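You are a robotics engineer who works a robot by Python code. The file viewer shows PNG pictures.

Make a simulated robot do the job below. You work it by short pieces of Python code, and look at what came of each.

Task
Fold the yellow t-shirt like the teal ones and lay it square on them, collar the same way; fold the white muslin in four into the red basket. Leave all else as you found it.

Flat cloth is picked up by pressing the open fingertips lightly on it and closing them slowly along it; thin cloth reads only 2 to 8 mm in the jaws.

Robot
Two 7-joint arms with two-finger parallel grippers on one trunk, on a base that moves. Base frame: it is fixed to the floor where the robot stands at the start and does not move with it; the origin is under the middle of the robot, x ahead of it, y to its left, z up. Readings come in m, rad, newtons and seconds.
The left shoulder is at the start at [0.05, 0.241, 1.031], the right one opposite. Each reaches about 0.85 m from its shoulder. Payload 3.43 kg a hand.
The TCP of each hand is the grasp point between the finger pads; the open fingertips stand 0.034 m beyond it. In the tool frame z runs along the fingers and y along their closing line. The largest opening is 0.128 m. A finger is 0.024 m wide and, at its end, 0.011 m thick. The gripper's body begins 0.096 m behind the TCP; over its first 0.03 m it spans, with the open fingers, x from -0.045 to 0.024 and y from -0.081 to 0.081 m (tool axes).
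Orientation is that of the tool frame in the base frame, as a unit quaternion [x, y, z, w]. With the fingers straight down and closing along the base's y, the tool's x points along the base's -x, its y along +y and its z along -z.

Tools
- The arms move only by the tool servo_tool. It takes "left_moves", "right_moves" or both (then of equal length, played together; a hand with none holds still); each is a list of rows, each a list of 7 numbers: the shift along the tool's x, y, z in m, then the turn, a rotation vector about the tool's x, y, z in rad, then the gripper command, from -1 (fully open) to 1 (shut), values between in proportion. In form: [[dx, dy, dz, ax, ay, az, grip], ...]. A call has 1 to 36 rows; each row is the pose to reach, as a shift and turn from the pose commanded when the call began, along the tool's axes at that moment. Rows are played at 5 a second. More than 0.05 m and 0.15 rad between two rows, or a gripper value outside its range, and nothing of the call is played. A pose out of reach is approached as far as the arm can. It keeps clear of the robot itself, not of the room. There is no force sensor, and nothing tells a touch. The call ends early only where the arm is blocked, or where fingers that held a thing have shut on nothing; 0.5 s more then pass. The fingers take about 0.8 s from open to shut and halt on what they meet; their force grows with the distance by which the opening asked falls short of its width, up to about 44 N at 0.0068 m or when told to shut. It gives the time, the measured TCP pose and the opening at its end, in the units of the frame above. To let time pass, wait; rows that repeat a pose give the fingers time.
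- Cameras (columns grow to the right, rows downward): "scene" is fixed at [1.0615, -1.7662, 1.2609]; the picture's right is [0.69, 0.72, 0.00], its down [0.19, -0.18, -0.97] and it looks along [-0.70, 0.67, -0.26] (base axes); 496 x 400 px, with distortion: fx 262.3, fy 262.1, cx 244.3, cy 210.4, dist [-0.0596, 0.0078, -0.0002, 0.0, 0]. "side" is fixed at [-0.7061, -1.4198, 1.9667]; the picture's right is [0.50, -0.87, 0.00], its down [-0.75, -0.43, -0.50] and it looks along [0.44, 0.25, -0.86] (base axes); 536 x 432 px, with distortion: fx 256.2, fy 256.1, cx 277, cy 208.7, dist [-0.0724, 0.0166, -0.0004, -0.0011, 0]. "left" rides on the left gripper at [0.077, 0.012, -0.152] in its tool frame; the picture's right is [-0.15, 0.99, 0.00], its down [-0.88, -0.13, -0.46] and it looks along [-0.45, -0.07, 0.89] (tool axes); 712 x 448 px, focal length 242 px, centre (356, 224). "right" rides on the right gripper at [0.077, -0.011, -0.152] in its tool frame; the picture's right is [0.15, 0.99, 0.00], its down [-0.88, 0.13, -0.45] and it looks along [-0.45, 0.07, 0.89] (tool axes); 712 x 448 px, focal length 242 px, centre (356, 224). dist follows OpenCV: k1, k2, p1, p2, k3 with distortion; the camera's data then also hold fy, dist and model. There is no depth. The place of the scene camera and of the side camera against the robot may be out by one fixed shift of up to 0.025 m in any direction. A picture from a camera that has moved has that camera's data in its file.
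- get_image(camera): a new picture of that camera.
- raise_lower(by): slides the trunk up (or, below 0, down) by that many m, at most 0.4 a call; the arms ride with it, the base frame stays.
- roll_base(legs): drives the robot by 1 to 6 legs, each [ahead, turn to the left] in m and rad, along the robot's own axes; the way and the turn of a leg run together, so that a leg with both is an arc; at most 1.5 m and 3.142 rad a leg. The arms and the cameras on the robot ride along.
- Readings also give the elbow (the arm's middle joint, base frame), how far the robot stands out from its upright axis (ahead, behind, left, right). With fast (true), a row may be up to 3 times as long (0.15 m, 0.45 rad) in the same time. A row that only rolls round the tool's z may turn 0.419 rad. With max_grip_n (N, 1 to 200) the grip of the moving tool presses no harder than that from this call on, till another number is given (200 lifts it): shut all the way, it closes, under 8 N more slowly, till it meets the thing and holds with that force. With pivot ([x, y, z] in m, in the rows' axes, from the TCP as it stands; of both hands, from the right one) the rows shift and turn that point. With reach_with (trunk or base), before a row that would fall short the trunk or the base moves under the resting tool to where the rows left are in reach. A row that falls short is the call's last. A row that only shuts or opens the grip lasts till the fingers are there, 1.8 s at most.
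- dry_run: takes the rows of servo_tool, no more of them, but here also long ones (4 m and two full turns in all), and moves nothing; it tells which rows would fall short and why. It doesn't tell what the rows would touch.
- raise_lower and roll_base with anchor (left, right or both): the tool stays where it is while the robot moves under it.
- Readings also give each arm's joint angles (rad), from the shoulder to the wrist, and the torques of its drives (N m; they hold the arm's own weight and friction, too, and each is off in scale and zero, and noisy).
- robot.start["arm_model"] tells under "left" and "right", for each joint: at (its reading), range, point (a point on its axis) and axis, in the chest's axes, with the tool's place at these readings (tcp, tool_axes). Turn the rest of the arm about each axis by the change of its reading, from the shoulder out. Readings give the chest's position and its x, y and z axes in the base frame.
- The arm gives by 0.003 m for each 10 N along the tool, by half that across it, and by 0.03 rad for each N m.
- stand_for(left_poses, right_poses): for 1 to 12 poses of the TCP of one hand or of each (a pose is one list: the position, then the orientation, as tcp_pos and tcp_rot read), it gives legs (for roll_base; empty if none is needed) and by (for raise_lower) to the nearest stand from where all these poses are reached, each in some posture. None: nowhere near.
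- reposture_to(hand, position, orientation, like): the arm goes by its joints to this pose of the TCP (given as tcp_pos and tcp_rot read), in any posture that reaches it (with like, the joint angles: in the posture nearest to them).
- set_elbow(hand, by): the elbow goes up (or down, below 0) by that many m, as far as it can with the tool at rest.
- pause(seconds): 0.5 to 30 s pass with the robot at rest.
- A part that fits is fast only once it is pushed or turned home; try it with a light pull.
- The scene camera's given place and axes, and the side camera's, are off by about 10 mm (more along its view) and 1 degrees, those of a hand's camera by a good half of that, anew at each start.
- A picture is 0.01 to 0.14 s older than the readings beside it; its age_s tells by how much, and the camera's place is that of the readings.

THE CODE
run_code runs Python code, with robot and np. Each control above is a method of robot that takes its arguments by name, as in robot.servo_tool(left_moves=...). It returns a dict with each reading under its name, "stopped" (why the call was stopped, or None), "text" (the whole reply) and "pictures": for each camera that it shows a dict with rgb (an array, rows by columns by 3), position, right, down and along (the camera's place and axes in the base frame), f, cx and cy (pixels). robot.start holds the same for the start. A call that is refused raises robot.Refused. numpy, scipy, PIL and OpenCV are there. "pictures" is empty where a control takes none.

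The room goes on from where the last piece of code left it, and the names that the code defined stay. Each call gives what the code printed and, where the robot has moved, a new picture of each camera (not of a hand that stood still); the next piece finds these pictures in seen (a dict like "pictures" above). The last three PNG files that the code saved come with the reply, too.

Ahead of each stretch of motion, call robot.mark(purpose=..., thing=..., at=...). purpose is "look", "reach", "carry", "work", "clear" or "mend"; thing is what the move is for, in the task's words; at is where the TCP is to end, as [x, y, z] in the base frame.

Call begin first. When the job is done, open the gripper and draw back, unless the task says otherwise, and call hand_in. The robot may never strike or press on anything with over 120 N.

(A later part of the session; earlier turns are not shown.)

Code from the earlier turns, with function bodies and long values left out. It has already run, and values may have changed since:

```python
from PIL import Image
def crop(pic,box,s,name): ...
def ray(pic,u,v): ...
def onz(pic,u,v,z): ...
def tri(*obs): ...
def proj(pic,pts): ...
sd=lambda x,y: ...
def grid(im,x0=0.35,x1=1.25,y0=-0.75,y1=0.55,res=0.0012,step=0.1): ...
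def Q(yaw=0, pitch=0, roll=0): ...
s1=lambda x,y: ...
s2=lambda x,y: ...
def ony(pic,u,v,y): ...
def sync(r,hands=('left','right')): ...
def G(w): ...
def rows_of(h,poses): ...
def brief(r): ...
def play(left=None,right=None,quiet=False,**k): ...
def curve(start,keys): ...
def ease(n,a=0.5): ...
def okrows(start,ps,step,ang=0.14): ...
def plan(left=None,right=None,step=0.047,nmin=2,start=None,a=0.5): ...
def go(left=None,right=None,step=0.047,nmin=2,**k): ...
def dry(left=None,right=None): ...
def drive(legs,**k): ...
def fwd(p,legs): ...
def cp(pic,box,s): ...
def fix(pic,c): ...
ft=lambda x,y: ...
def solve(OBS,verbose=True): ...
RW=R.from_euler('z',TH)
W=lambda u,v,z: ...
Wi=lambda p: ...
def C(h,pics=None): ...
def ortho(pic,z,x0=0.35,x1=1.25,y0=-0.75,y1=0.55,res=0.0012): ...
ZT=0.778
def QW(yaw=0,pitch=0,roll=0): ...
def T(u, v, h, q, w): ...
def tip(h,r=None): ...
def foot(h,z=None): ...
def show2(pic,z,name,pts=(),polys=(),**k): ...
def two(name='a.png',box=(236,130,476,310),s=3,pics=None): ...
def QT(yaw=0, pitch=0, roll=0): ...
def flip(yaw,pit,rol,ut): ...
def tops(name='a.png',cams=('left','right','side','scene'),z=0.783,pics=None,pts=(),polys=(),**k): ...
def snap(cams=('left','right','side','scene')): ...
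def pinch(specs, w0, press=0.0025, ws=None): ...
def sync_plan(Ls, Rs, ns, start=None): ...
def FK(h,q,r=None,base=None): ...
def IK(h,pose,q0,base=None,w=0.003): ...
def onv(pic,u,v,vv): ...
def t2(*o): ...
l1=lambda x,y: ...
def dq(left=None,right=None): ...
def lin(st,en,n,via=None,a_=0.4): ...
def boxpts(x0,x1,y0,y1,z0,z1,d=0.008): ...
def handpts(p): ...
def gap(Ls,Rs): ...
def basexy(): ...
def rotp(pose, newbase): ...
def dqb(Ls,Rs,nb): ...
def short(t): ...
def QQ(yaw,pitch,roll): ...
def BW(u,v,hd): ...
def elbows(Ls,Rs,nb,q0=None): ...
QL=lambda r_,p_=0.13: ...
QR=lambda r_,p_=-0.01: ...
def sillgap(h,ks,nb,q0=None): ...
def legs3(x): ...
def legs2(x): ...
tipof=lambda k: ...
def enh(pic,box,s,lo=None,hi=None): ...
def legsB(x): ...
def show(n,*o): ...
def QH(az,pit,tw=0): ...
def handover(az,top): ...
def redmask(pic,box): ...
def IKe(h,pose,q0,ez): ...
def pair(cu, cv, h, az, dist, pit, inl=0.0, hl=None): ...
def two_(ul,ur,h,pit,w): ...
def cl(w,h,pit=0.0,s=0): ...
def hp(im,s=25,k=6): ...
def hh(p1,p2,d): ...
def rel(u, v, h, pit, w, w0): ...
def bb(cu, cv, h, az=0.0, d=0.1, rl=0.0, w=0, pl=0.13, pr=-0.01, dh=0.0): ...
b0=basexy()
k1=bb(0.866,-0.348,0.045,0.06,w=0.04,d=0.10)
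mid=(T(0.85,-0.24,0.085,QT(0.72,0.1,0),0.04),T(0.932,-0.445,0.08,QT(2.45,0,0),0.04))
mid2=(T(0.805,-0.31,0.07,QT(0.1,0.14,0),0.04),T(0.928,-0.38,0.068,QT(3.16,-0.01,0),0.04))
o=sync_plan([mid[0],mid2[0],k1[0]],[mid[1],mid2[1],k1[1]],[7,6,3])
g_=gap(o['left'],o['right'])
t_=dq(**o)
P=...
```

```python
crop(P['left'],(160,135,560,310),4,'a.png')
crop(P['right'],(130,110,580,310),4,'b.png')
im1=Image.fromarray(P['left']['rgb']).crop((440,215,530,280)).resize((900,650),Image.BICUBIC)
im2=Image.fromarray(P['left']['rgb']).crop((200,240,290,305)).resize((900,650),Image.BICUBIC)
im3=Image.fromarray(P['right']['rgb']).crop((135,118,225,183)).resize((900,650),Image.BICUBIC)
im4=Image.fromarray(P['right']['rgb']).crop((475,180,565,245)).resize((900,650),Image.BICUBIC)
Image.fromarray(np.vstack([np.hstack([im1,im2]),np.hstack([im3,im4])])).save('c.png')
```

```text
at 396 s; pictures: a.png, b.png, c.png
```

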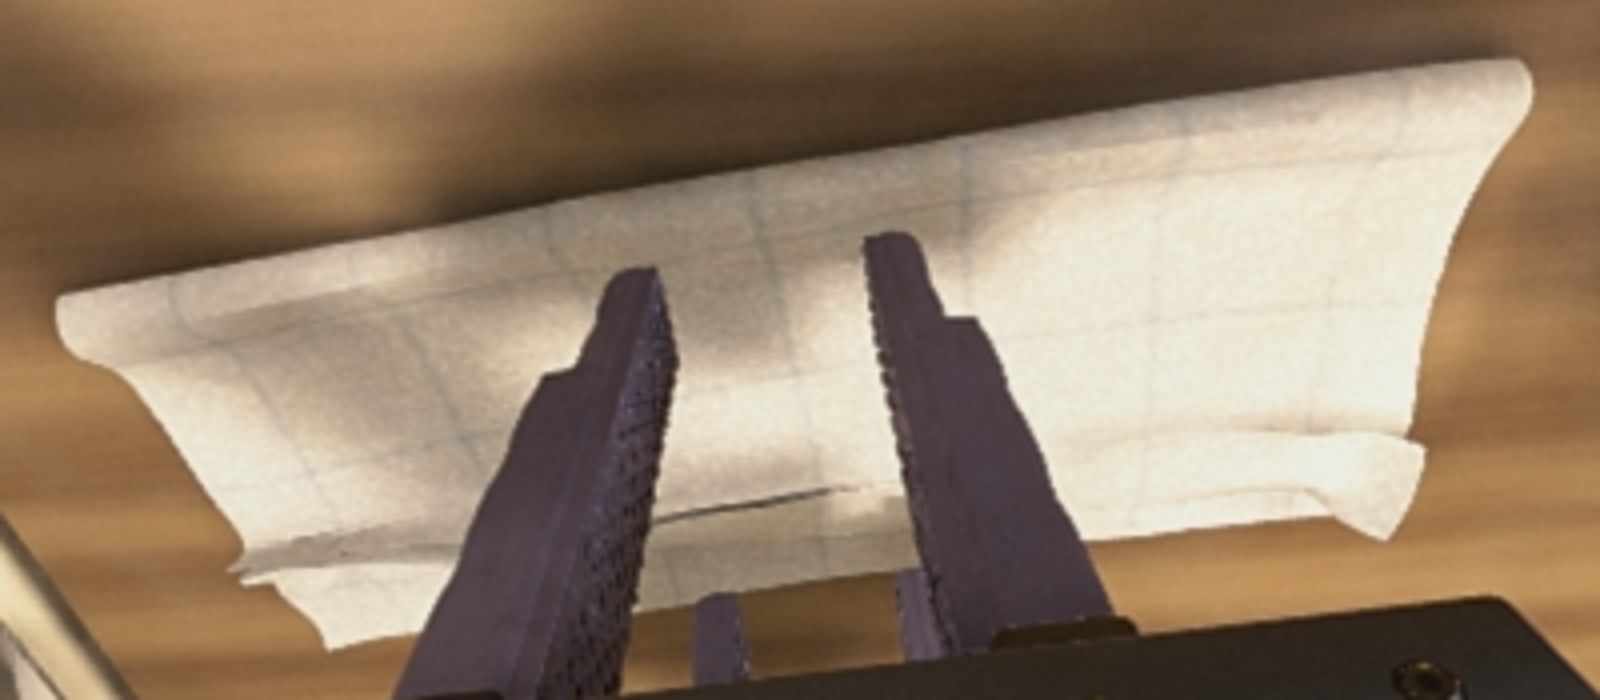

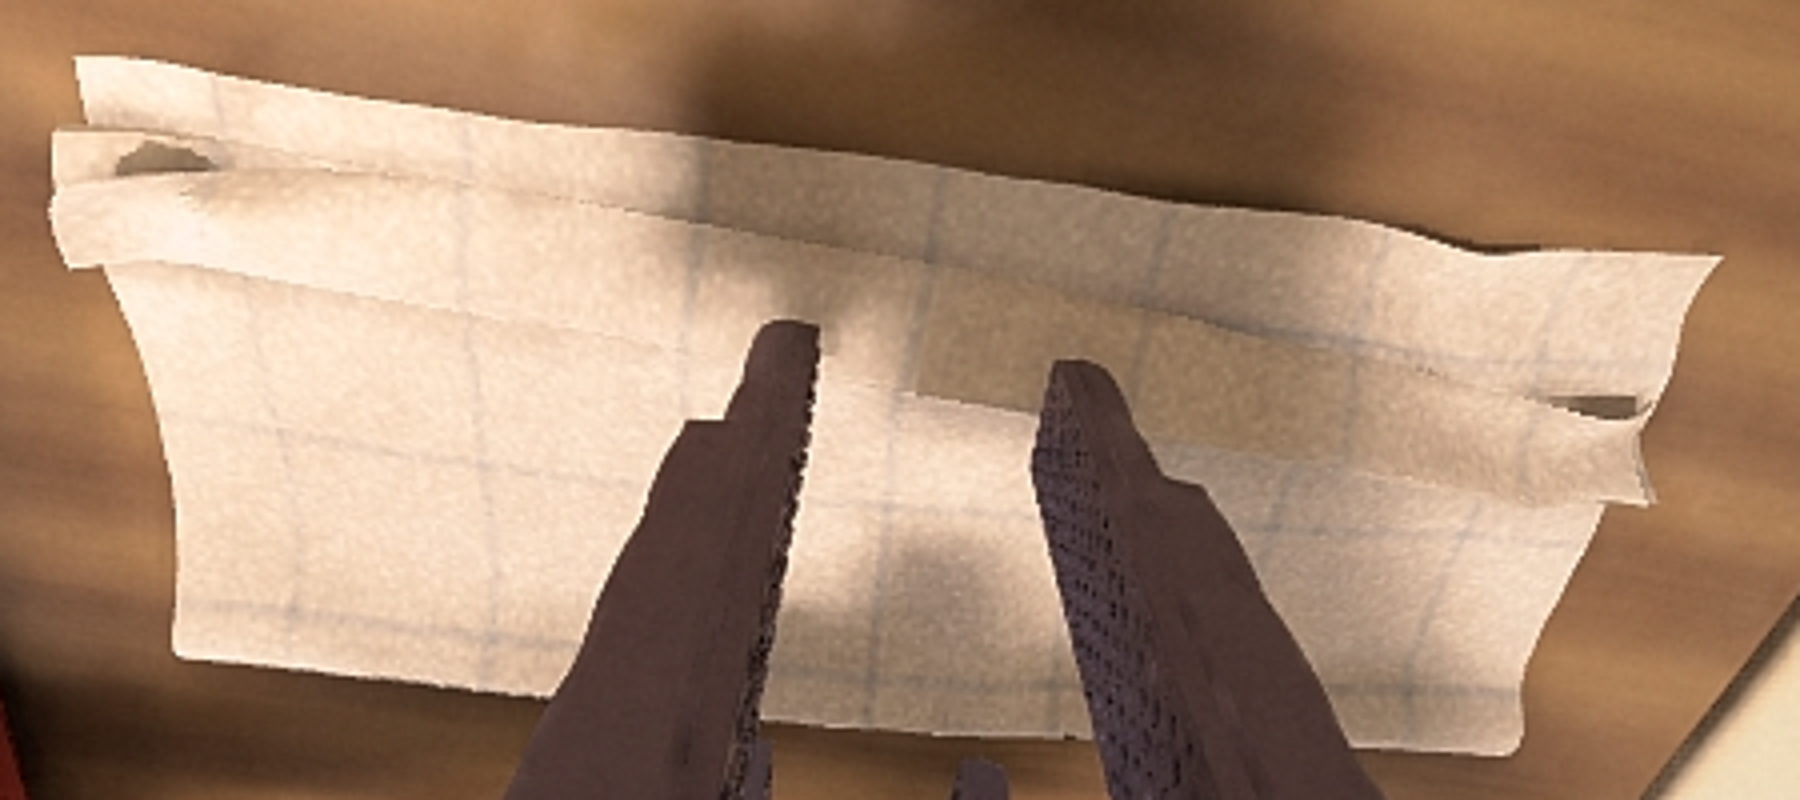

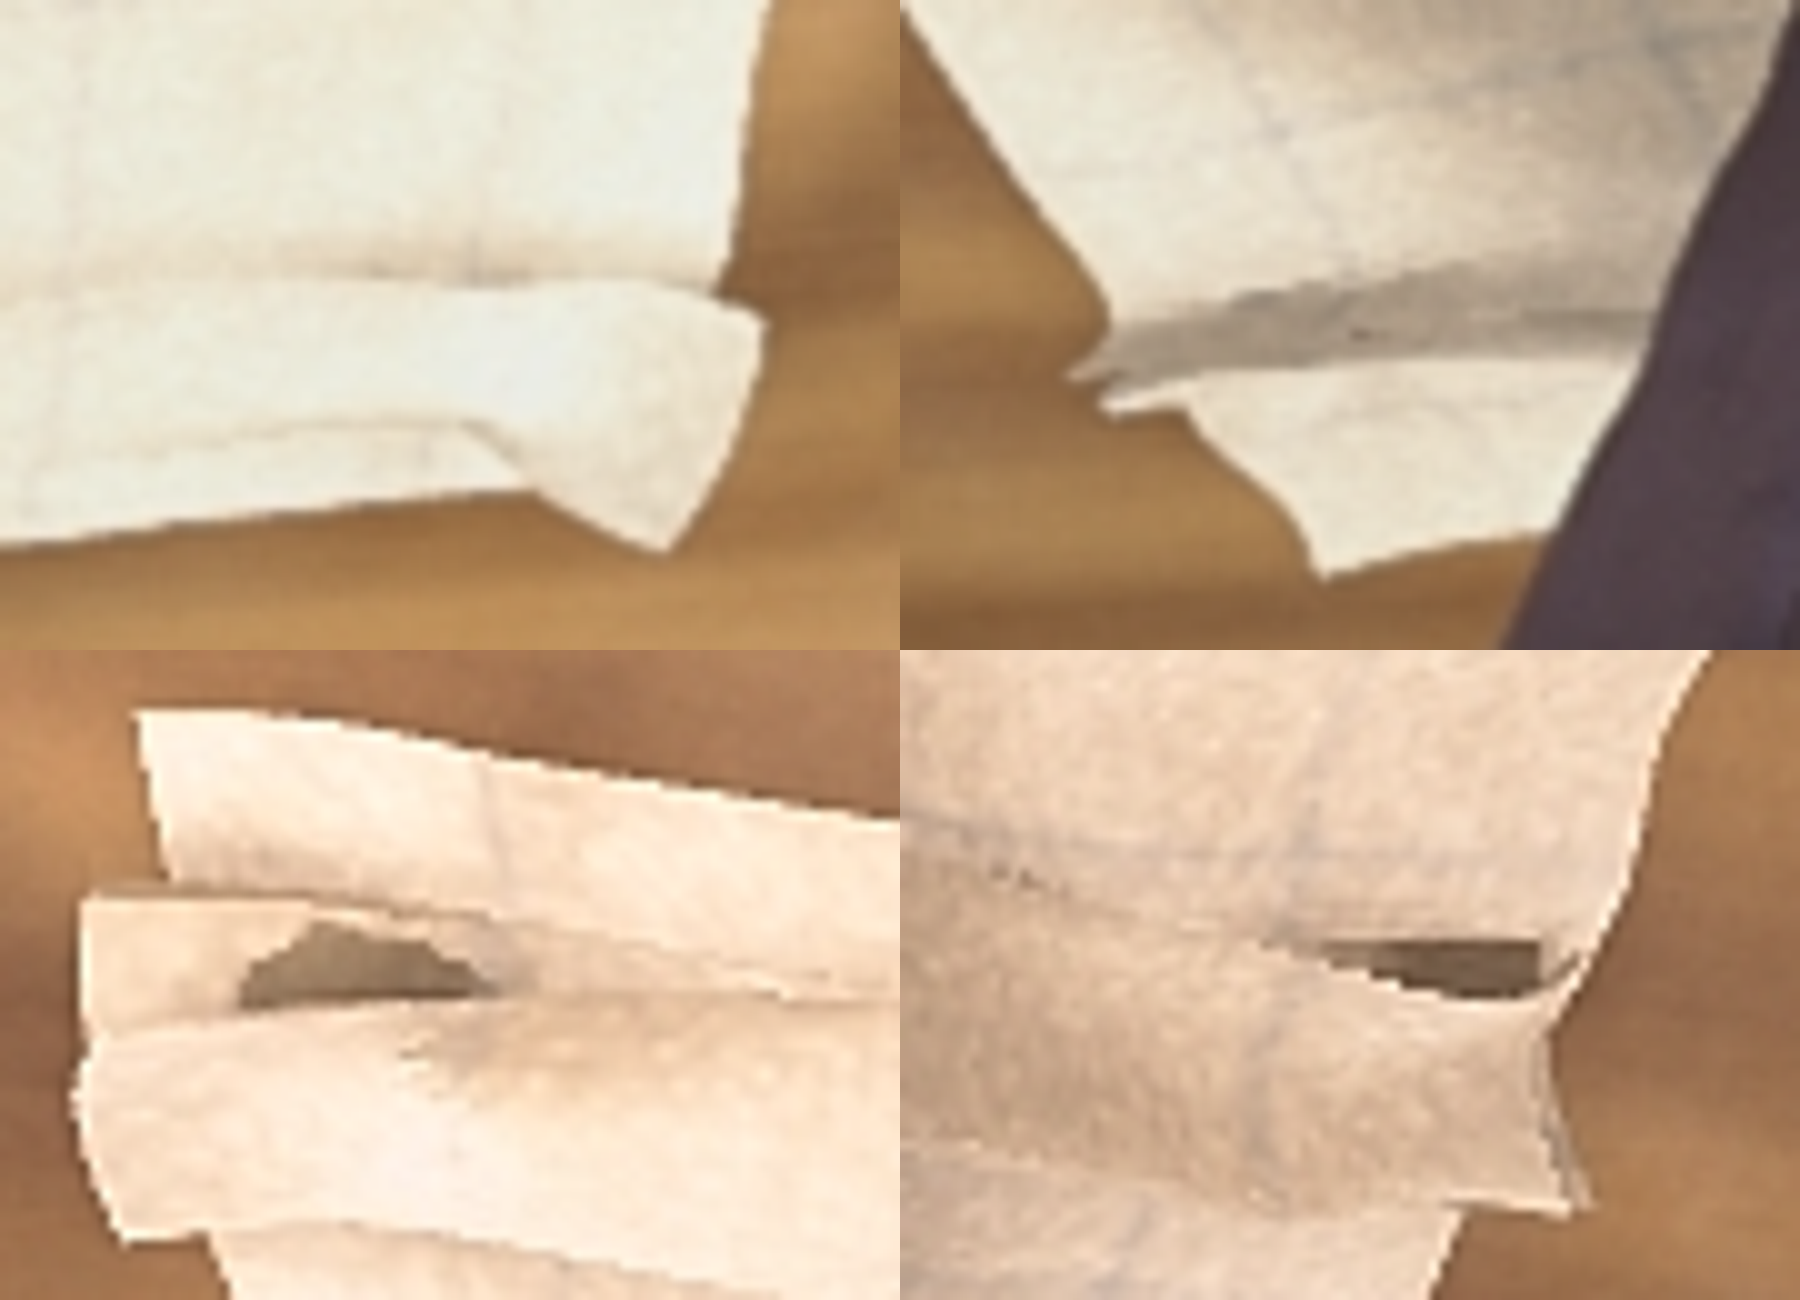

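```python
cL=C('left',P);cR=C('right',P)
A1=cp(cL,(440,215,530,280),10);A2=cp(cL,(200,240,290,305),10);B1=cp(cR,(135,118,225,183),10);B2=cp(cR,(475,180,565,245),10)
for nm,a,b in [('X',A1(668,550),B1(82,250)),('B end',A1(765,320),B1(125,590)),('tip1',A2(165,378),B2(695,560)),('tip2',A2(200,410),B2(670,565)),('lowR',A2(425,578),cp(cR,(130,110,580,310),4)(1722,257)),('valley',A1(465,428),B1(400,270))]:
    print(nm,t2(a,b))
```

```text
X (array([ 0.9281, -0.1794,  0.0237]), array([0.0005, 0.0005]))
B end (array([ 0.8989, -0.173 ,  0.0176]), array([0.0002, 0.0002]))
tip1 (array([ 0.9109, -0.5203,  0.0168]), array([0.0003, 0.0003]))
tip2 (array([ 0.9117, -0.5142,  0.0214]), array([0., 0.]))
lowR (array([ 0.9649, -0.5129,  0.0036]), array([0.0003, 0.0003]))
valley (array([ 0.9258, -0.1922,  0.0048]), array([0.0018, 0.0018]))
at 396 s; pictures: none, as the robot has not moved
```

```python
for p_ in [(78,385),(85,395),(76,440)]:
    print(p_,t2(A1(668,550),B1(*p_)))
print('fold A end',Wi(onz(*B1(82,250),ZT+0.005)))
print(Wi(P['left']['position'])-[0,0,ZT],Wi(P['right']['position'])-[0,0,ZT])
Image.fromarray(enh(P['right'],(135,118,235,188),12,150,255)).save('a.png')
Image.fromarray(enh(P['left'],(430,215,530,280),12,170,255)).save('b.png')
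crop(P['scene'],(425,222,462,269),20,'c.png')
```

```text
(78, 385) (array([ 0.9207, -0.1842,  0.031 ]), array([0.0005, 0.0005]))
(85, 395) (array([ 0.9202, -0.1847,  0.0314]), array([0.0004, 0.0004]))
(76, 440) (array([ 0.9178, -0.1861,  0.0339]), array([0.0009, 0.0009]))
fold A end [ 0.9222 -0.1653  0.783 ]
[ 0.7142 -0.3455  0.2199] [ 0.9944 -0.3294  0.2305]
at 396 s; pictures: a.png, b.png, c.png
```

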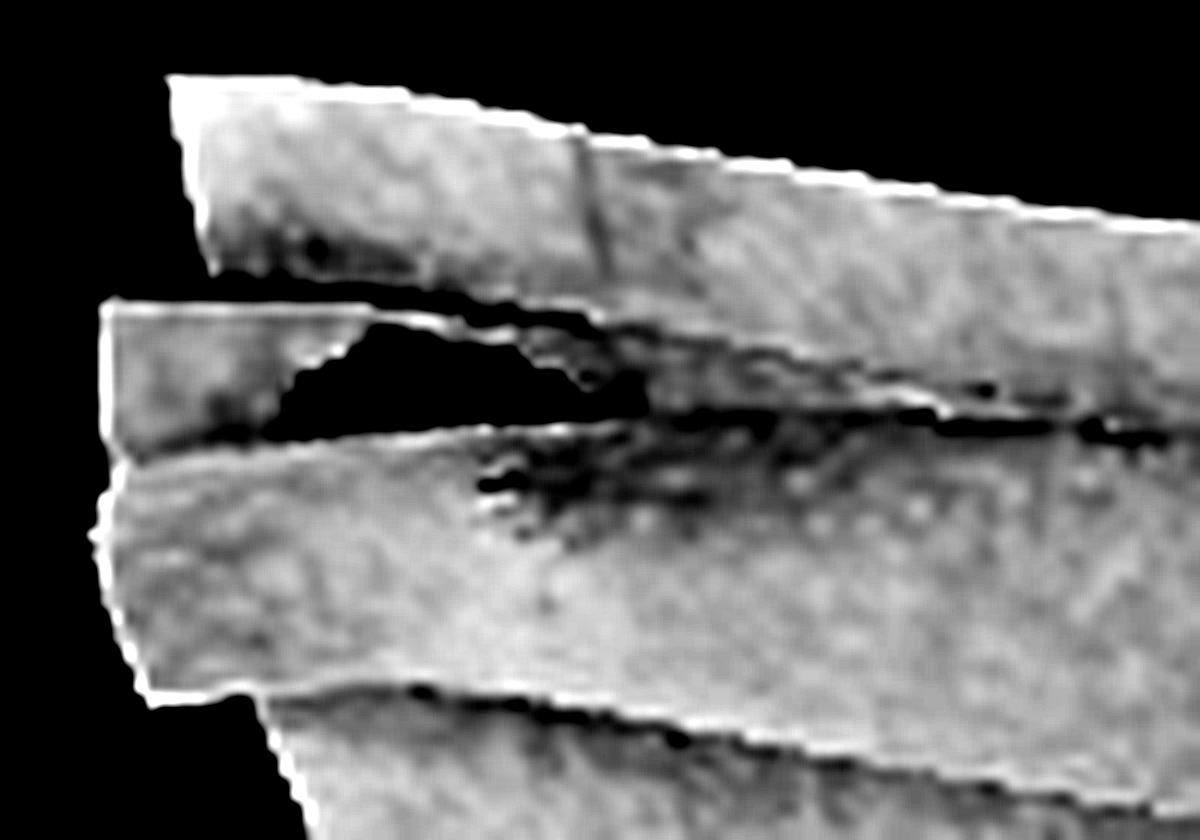

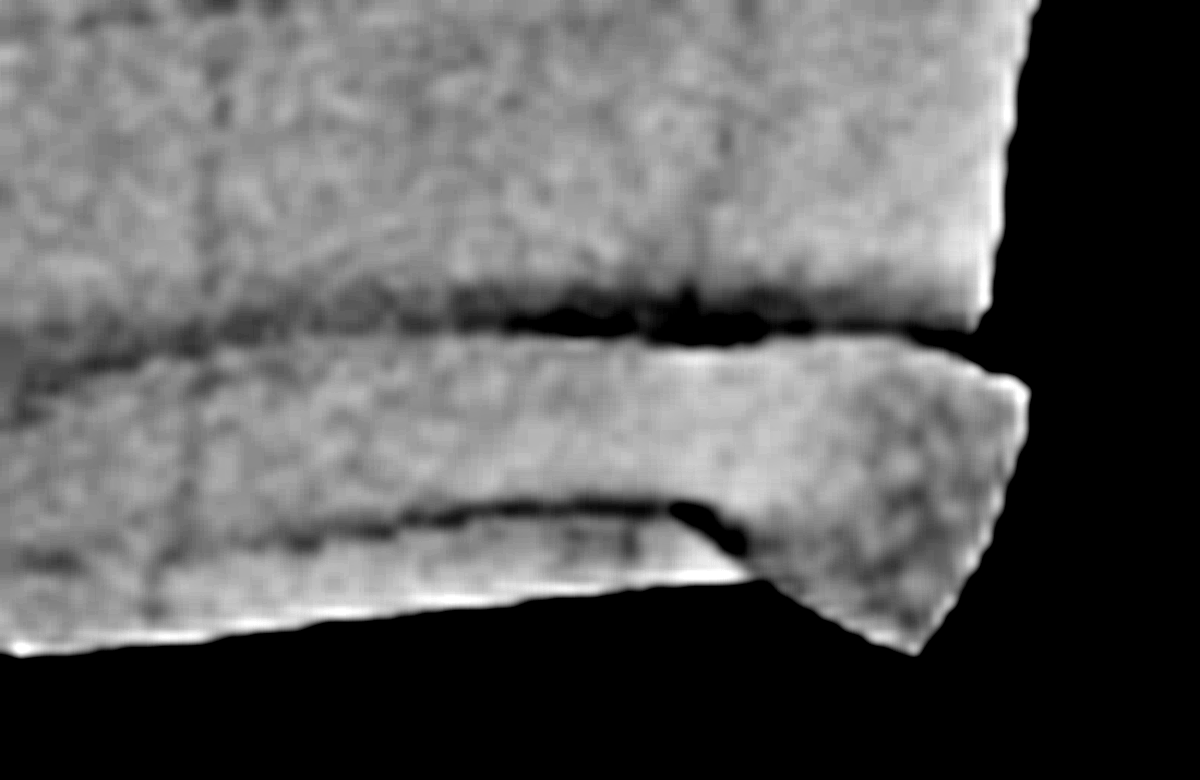

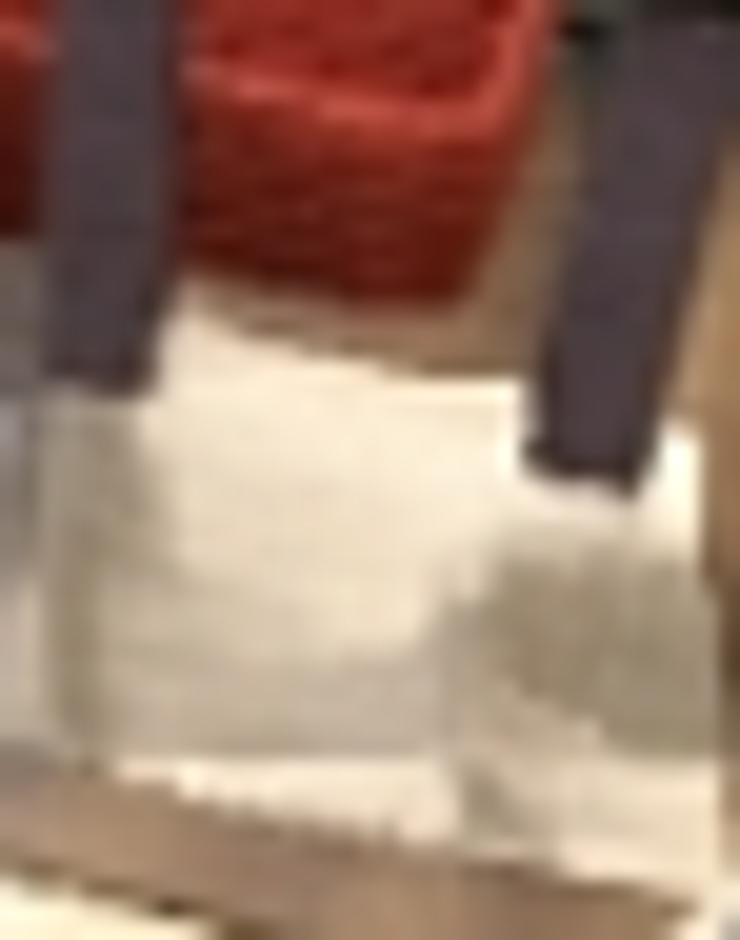

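```python
robot.mark(purpose='mend',thing='white muslin',at=[float(x) for x in W(0.92,-0.19,ZT+0.048)])
qF=QT(-0.75,0.05,0)
Lk=[T(0.835,-0.27,0.065,QT(-0.3,0.11,0),0.036),T(0.905,-0.2,0.066,QT(-0.68,0.06,0),0.03),T(0.92,-0.19,0.05,qF,0.03)]
Rk=[T(0.925,-0.41,0.06,QT(3.0,0,0),0.036),T(0.925,-0.465,0.08,QT(2.6,0,0),0.03),T(0.925,-0.47,0.085,QT(2.5,0,0),0.03)]
o=sync_plan(Lk,Rk,[4,4,2])
g_=gap(o['left'],o['right']);print(g_)
t_=dq(**o);print(t_)
if 'every row' in t_ and g_.min()>0.02:
    P2=P
    r=play(**o)
    P=snap()
    crop(P['left'],(270,130,450,270),6,'a.png');crop(P['right'],(230,110,480,300),5,'b.png')
```

```text
[0.027 0.027 0.032 0.039 0.049 0.06  0.077 0.094 0.103 0.109]
left hand would fall short: row 9, 10 (row 9: joint 7 at its end (1 is at the shoulder); short by 0.003 m and 0.017 rad; another posture of the arm reaches the last pose; with reach_with the robot looks for a place from which the rows are in reach)
at 396 s; pictures: scene, side
```

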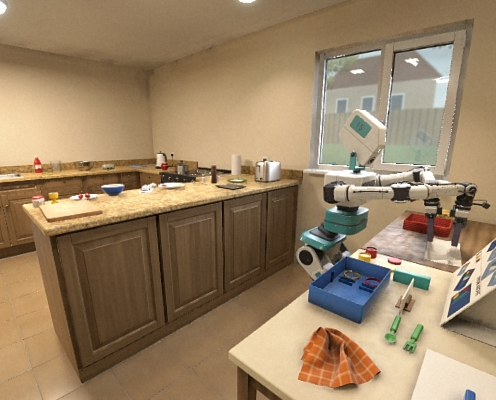

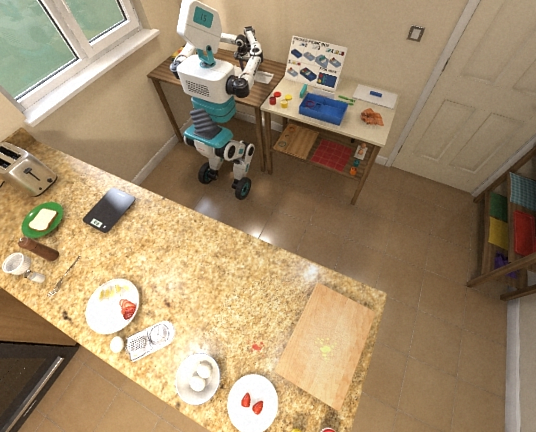

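```python
qF=QT(-0.6,0.05,0)
Lk=[T(0.835,-0.27,0.065,QT(-0.25,0.11,0),0.036),T(0.905,-0.2,0.066,QT(-0.55,0.06,0),0.03),T(0.921,-0.19,0.05,qF,0.03)]
o=sync_plan(Lk,Rk,[4,4,2])
g_=gap(o['left'],o['right']);print(g_)
t_=dq(**o);print(t_)
if 'every row' in t_ and g_.min()>0.02:
    P2=P
    r=play(**o)
    P=snap()
    crop(P['left'],(270,130,450,270),6,'a.png');crop(P['right'],(230,110,480,300),5,'b.png')
```

```text
[0.027 0.028 0.031 0.037 0.046 0.053 0.071 0.087 0.096 0.102]
every row is in reach
t 398.9 stopped None
  left [ 0.9315 -0.1181  0.8616] err [ 0.0003  0.0006 -0.0004] w 0.0298 elbow [0.679, 0.062, 1.087] q [1.772, 0.44, -1.703, 1.199, -1.415, 1.555, -2.958]
  right [ 0.9593 -0.3981  0.8974] err [ 0.0009 -0.0006  0.0004] w 0.0298 elbow [0.724, -0.58, 1.088] q [1.756, 0.218, -1.571, 0.895, 1.686, -1.712, -1.855]
  base [0.3588, -0.3085, 0.04] chest [0.3604, -0.3066, 1.0314]
at 399 s; pictures: scene, right, left, side, a.png, b.png
```

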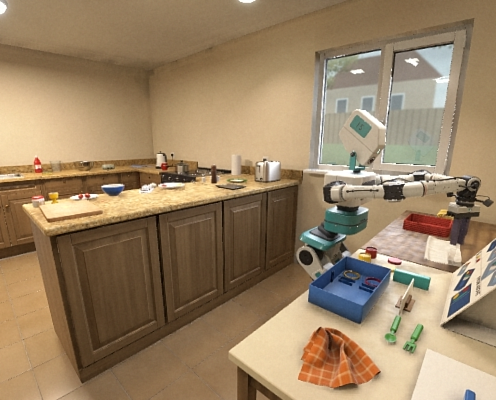

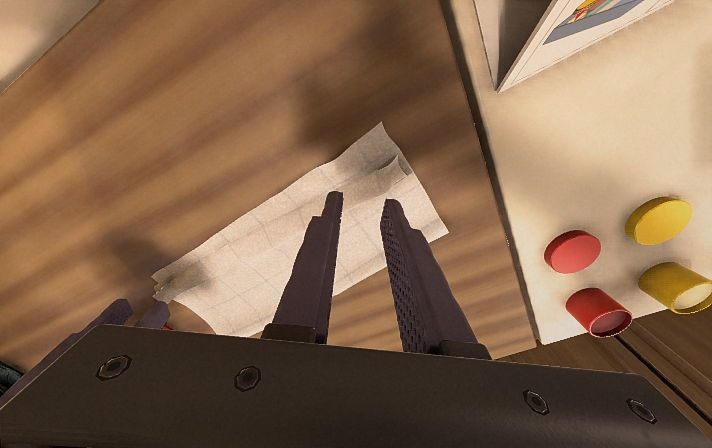

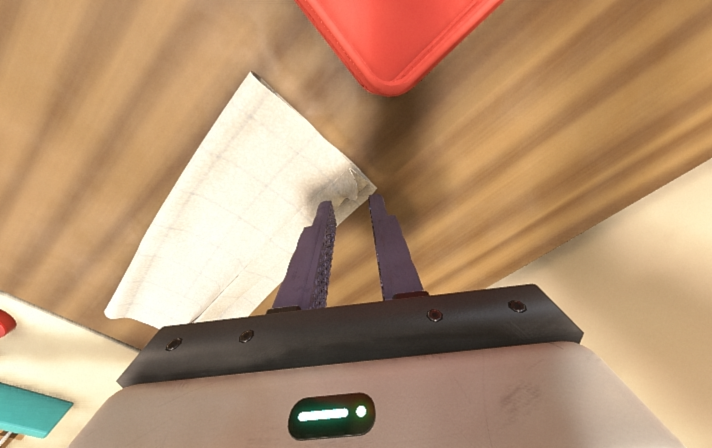

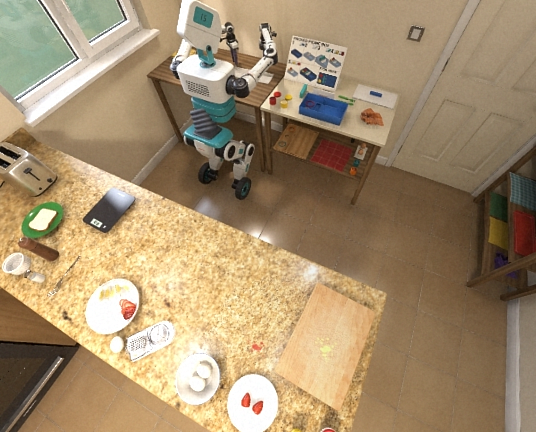

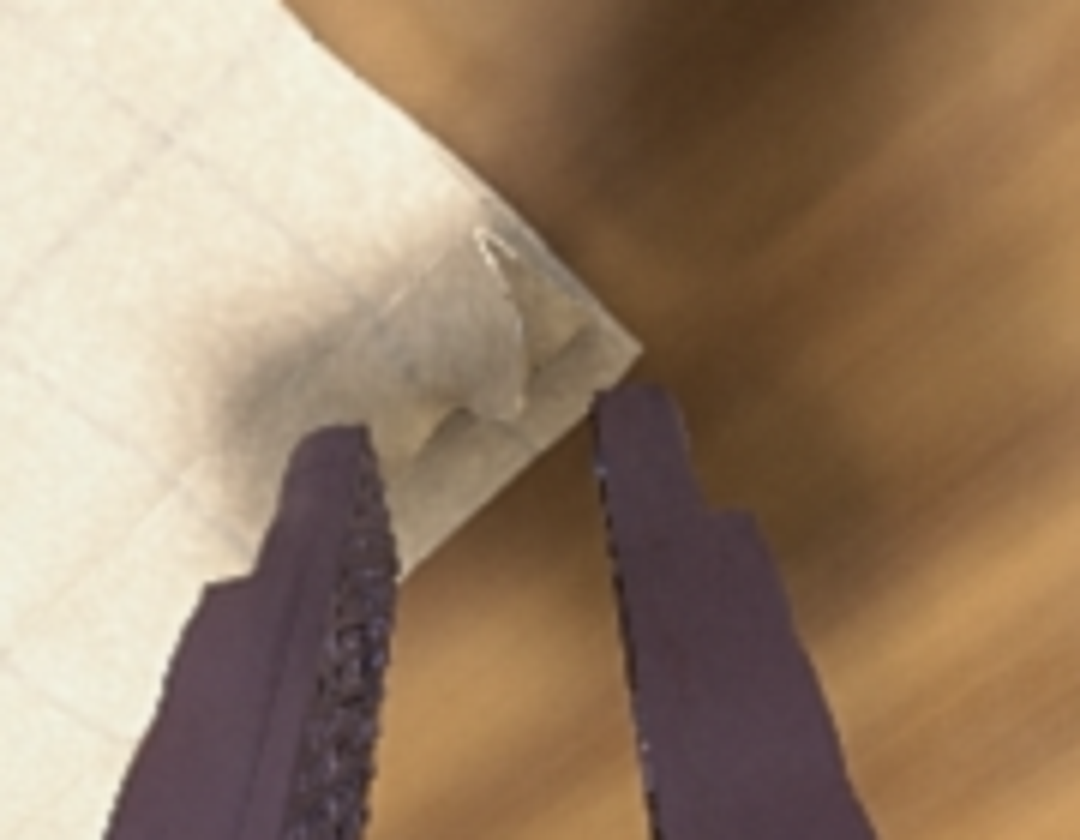

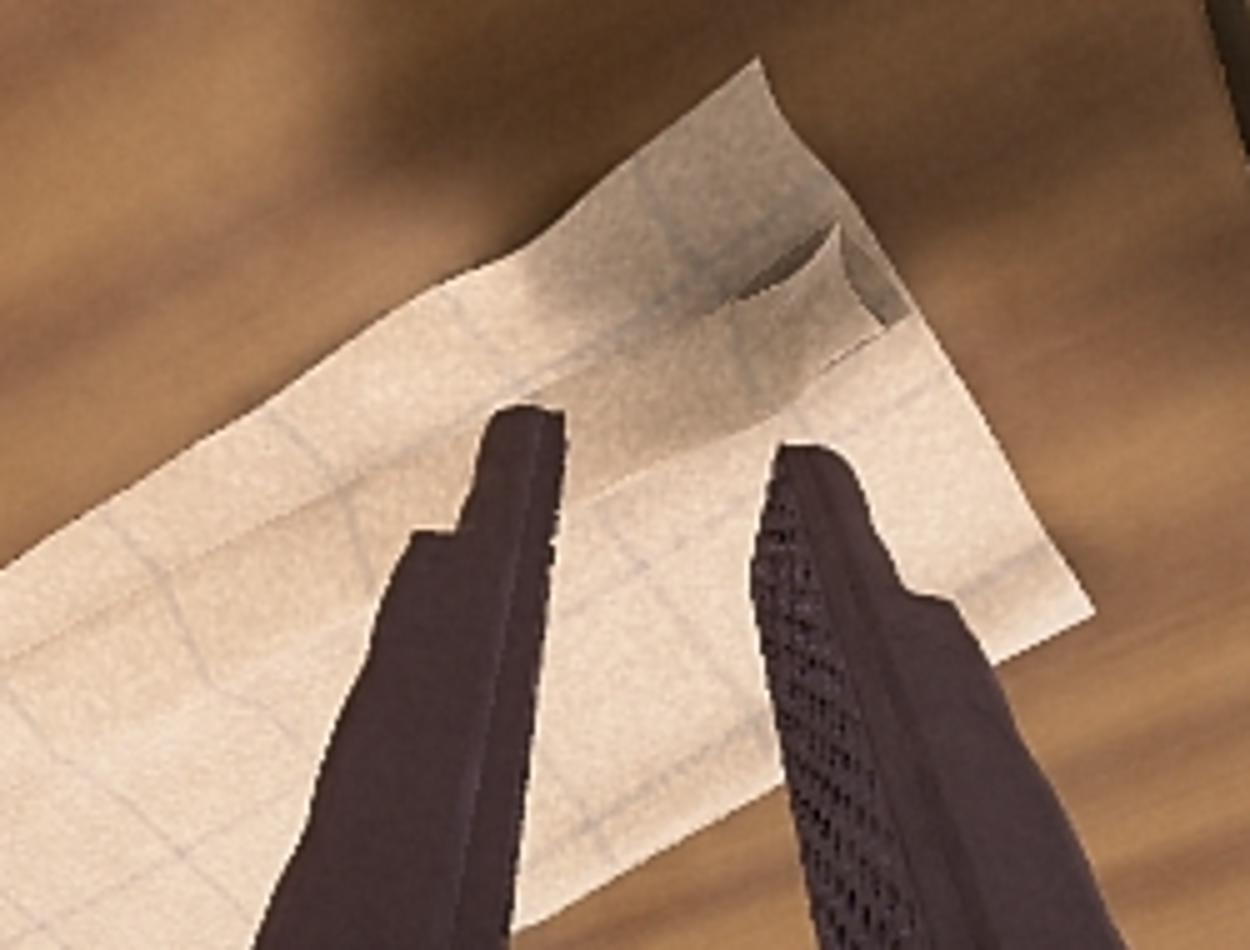

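```python
A3=cp(C('left',P),(270,130,450,270),6)
F=t2(A3(515,418),A1(668,550),B1(78,390));B0=t2(A3(482,232),A1(765,320),B1(125,590));print(F,B0)
print(t2(A3(590,322),B1(82,250)))
for h in (0.008,0.014,0.02): print(h,Wi(onz(*A3(462,408),ZT+h)),Wi(onz(*A1(465,428),ZT+h)))
q=qF;my=RW.inv().apply(q.apply([0,1,0]));mx=RW.inv().apply(q.apply([1,0,0]));print(mx,my)
c=np.array([0.921,-0.19,0.014])
for nm,p_ in (('F',F[0]),('B0',B0[0])): print(nm,(p_-c)@mx,(p_-c)@my)
```

```text
(array([ 0.921 , -0.185 ,  0.0319]), array([0.0011, 0.0011, 0.0006])) (array([ 0.8998, -0.1725,  0.0174]), array([0.0013, 0.0004, 0.001 ]))
(array([ 0.9247, -0.1707,  0.0121]), array([0.0003, 0.0003]))
0.008 [ 0.9229 -0.1971  0.786 ] [ 0.9217 -0.1966  0.786 ]
0.014 [ 0.921  -0.1954  0.792 ] [ 0.9157 -0.2007  0.792 ]
0.02 [ 0.9191 -0.1936  0.798 ] [ 0.9098 -0.2048  0.798 ]
[-0.8243  0.5646 -0.0412] [0.5639 0.8253 0.0282]
F 0.0021175331271666713 0.004652426878007481
B0 0.027219081078992277 0.00255316884128127
at 399 s; pictures: none, as the robot has not moved
```

```python
c=(0.9213,-0.1877)
Ls=[T(*c,0.034,qF,0.028),T(*c,0.02,qF,0.028),T(*c,0.016,qF,0.026),T(*c,0.016,qF,0.014),T(*c,0.016,qF,0)]
t_=dq(left=Ls);print(t_)
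if 'every row' in t_:
    r=play(left=Ls);print(tip('left'))
    P=snap()
    crop(P['left'],(290,150,420,260),8,'a.png');crop(P['right'],(120,240,240,340),8,'b.png')
```

```text
every row is in reach
t 400.5 stopped None
  left [ 0.9316 -0.1163  0.828 ] err [0.0003 0.0001 0.    ] w 0.0015 elbow [0.68, 0.065, 1.075] q [1.738, 0.449, -1.752, 1.222, -1.428, 1.484, -2.95]
  right [ 0.9592 -0.3979  0.8971] err [ 0.0008 -0.0004  0.0001] w 0.0298 elbow [0.724, -0.58, 1.087] q [1.758, 0.216, -1.571, 0.894, 1.688, -1.714, -1.857]
  base [0.3588, -0.3085, 0.04] chest [0.3604, -0.3066, 1.0303]
[ 0.9217 -0.1877  0.016 ]
at 401 s; pictures: scene, left, side, a.png, b.png
```

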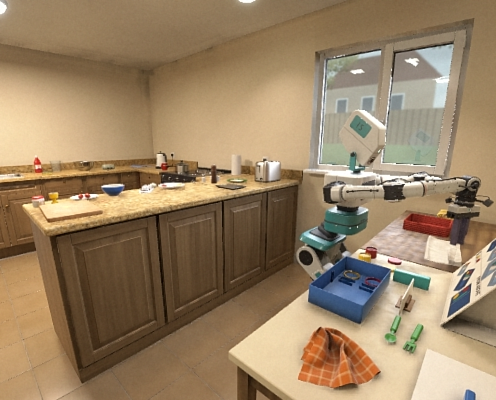

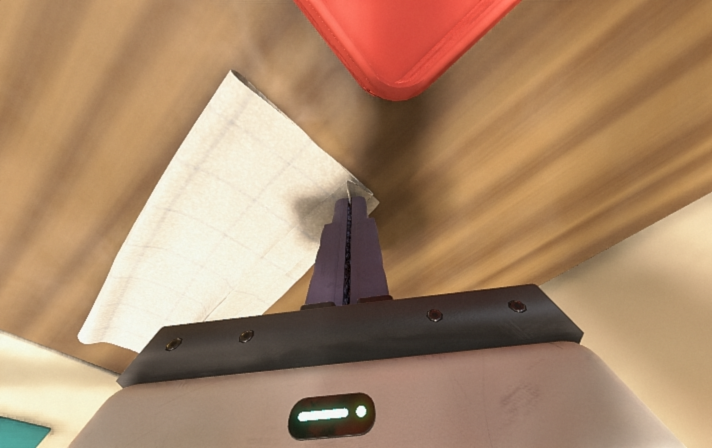

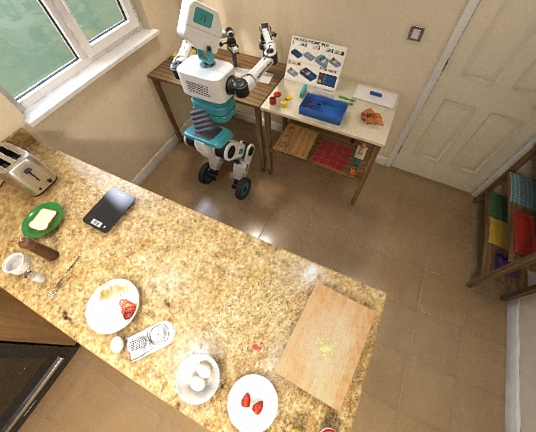

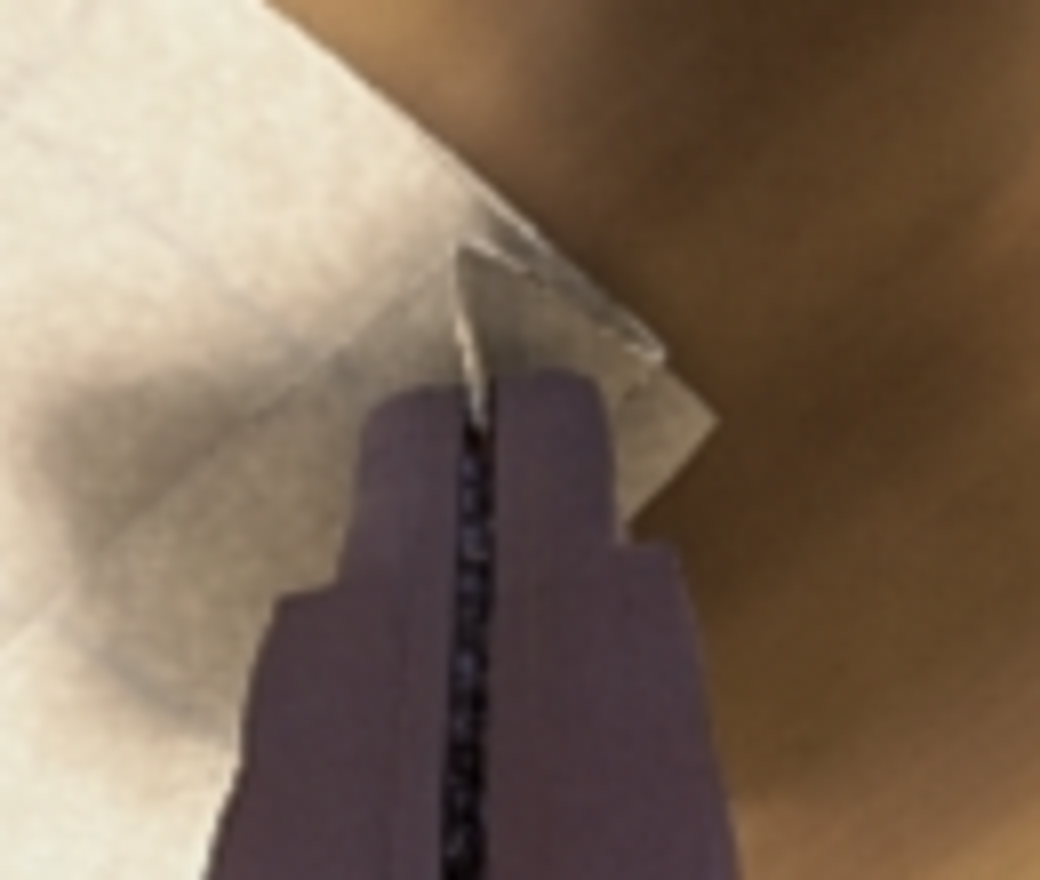

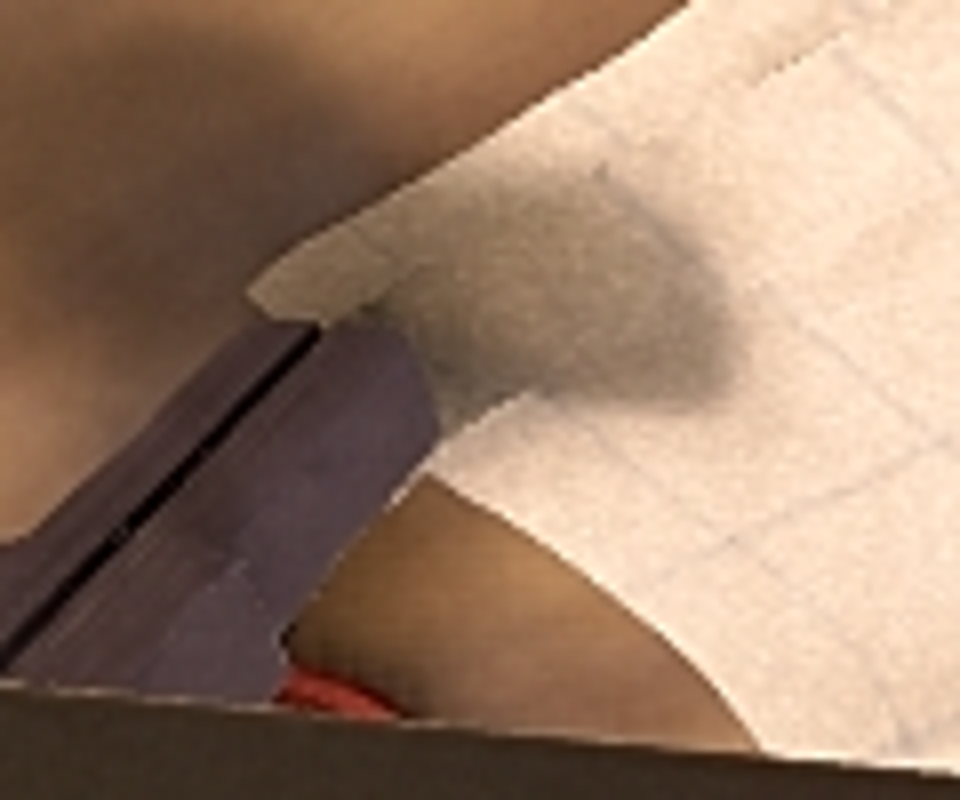

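```python
robot.mark(purpose='mend',thing='white muslin',at=[float(x) for x in W(0.91,-0.195,ZT+0.14)])
o=sync_plan([T(0.925,-0.187,0.055,qF,0),T(0.912,-0.194,0.105,QT(-0.6,0.03,0),0)],None,[3,4])
t_=dq(**o);print(t_)
if 'every row' in t_:
    r=play(**o)
    P=snap()
    crop(P['left'],(120,60,440,340),4,'a.png');crop(P['right'],(90,110,460,350),4,'b.png');crop(P['scene'],(405,200,485,275),12,'c.png')
```

```text
every row is in reach
t 402.6 stopped None
  left [ 0.9242 -0.1226  0.9174] err [0.001  0.0007 0.0004] w 0.0015 elbow [0.676, 0.052, 1.114] q [1.868, 0.407, -1.684, 1.147, -1.349, 1.667, -2.969]
  right [ 0.9593 -0.3978  0.8971] err [ 0.0009 -0.0003  0.0001] w 0.0298 elbow [0.724, -0.58, 1.087] q [1.758, 0.216, -1.571, 0.894, 1.688, -1.714, -1.857]
  base [0.3588, -0.3085, 0.04] chest [0.3605, -0.3065, 1.0303]
at 403 s; pictures: scene, left, side, a.png, b.png, c.png
```

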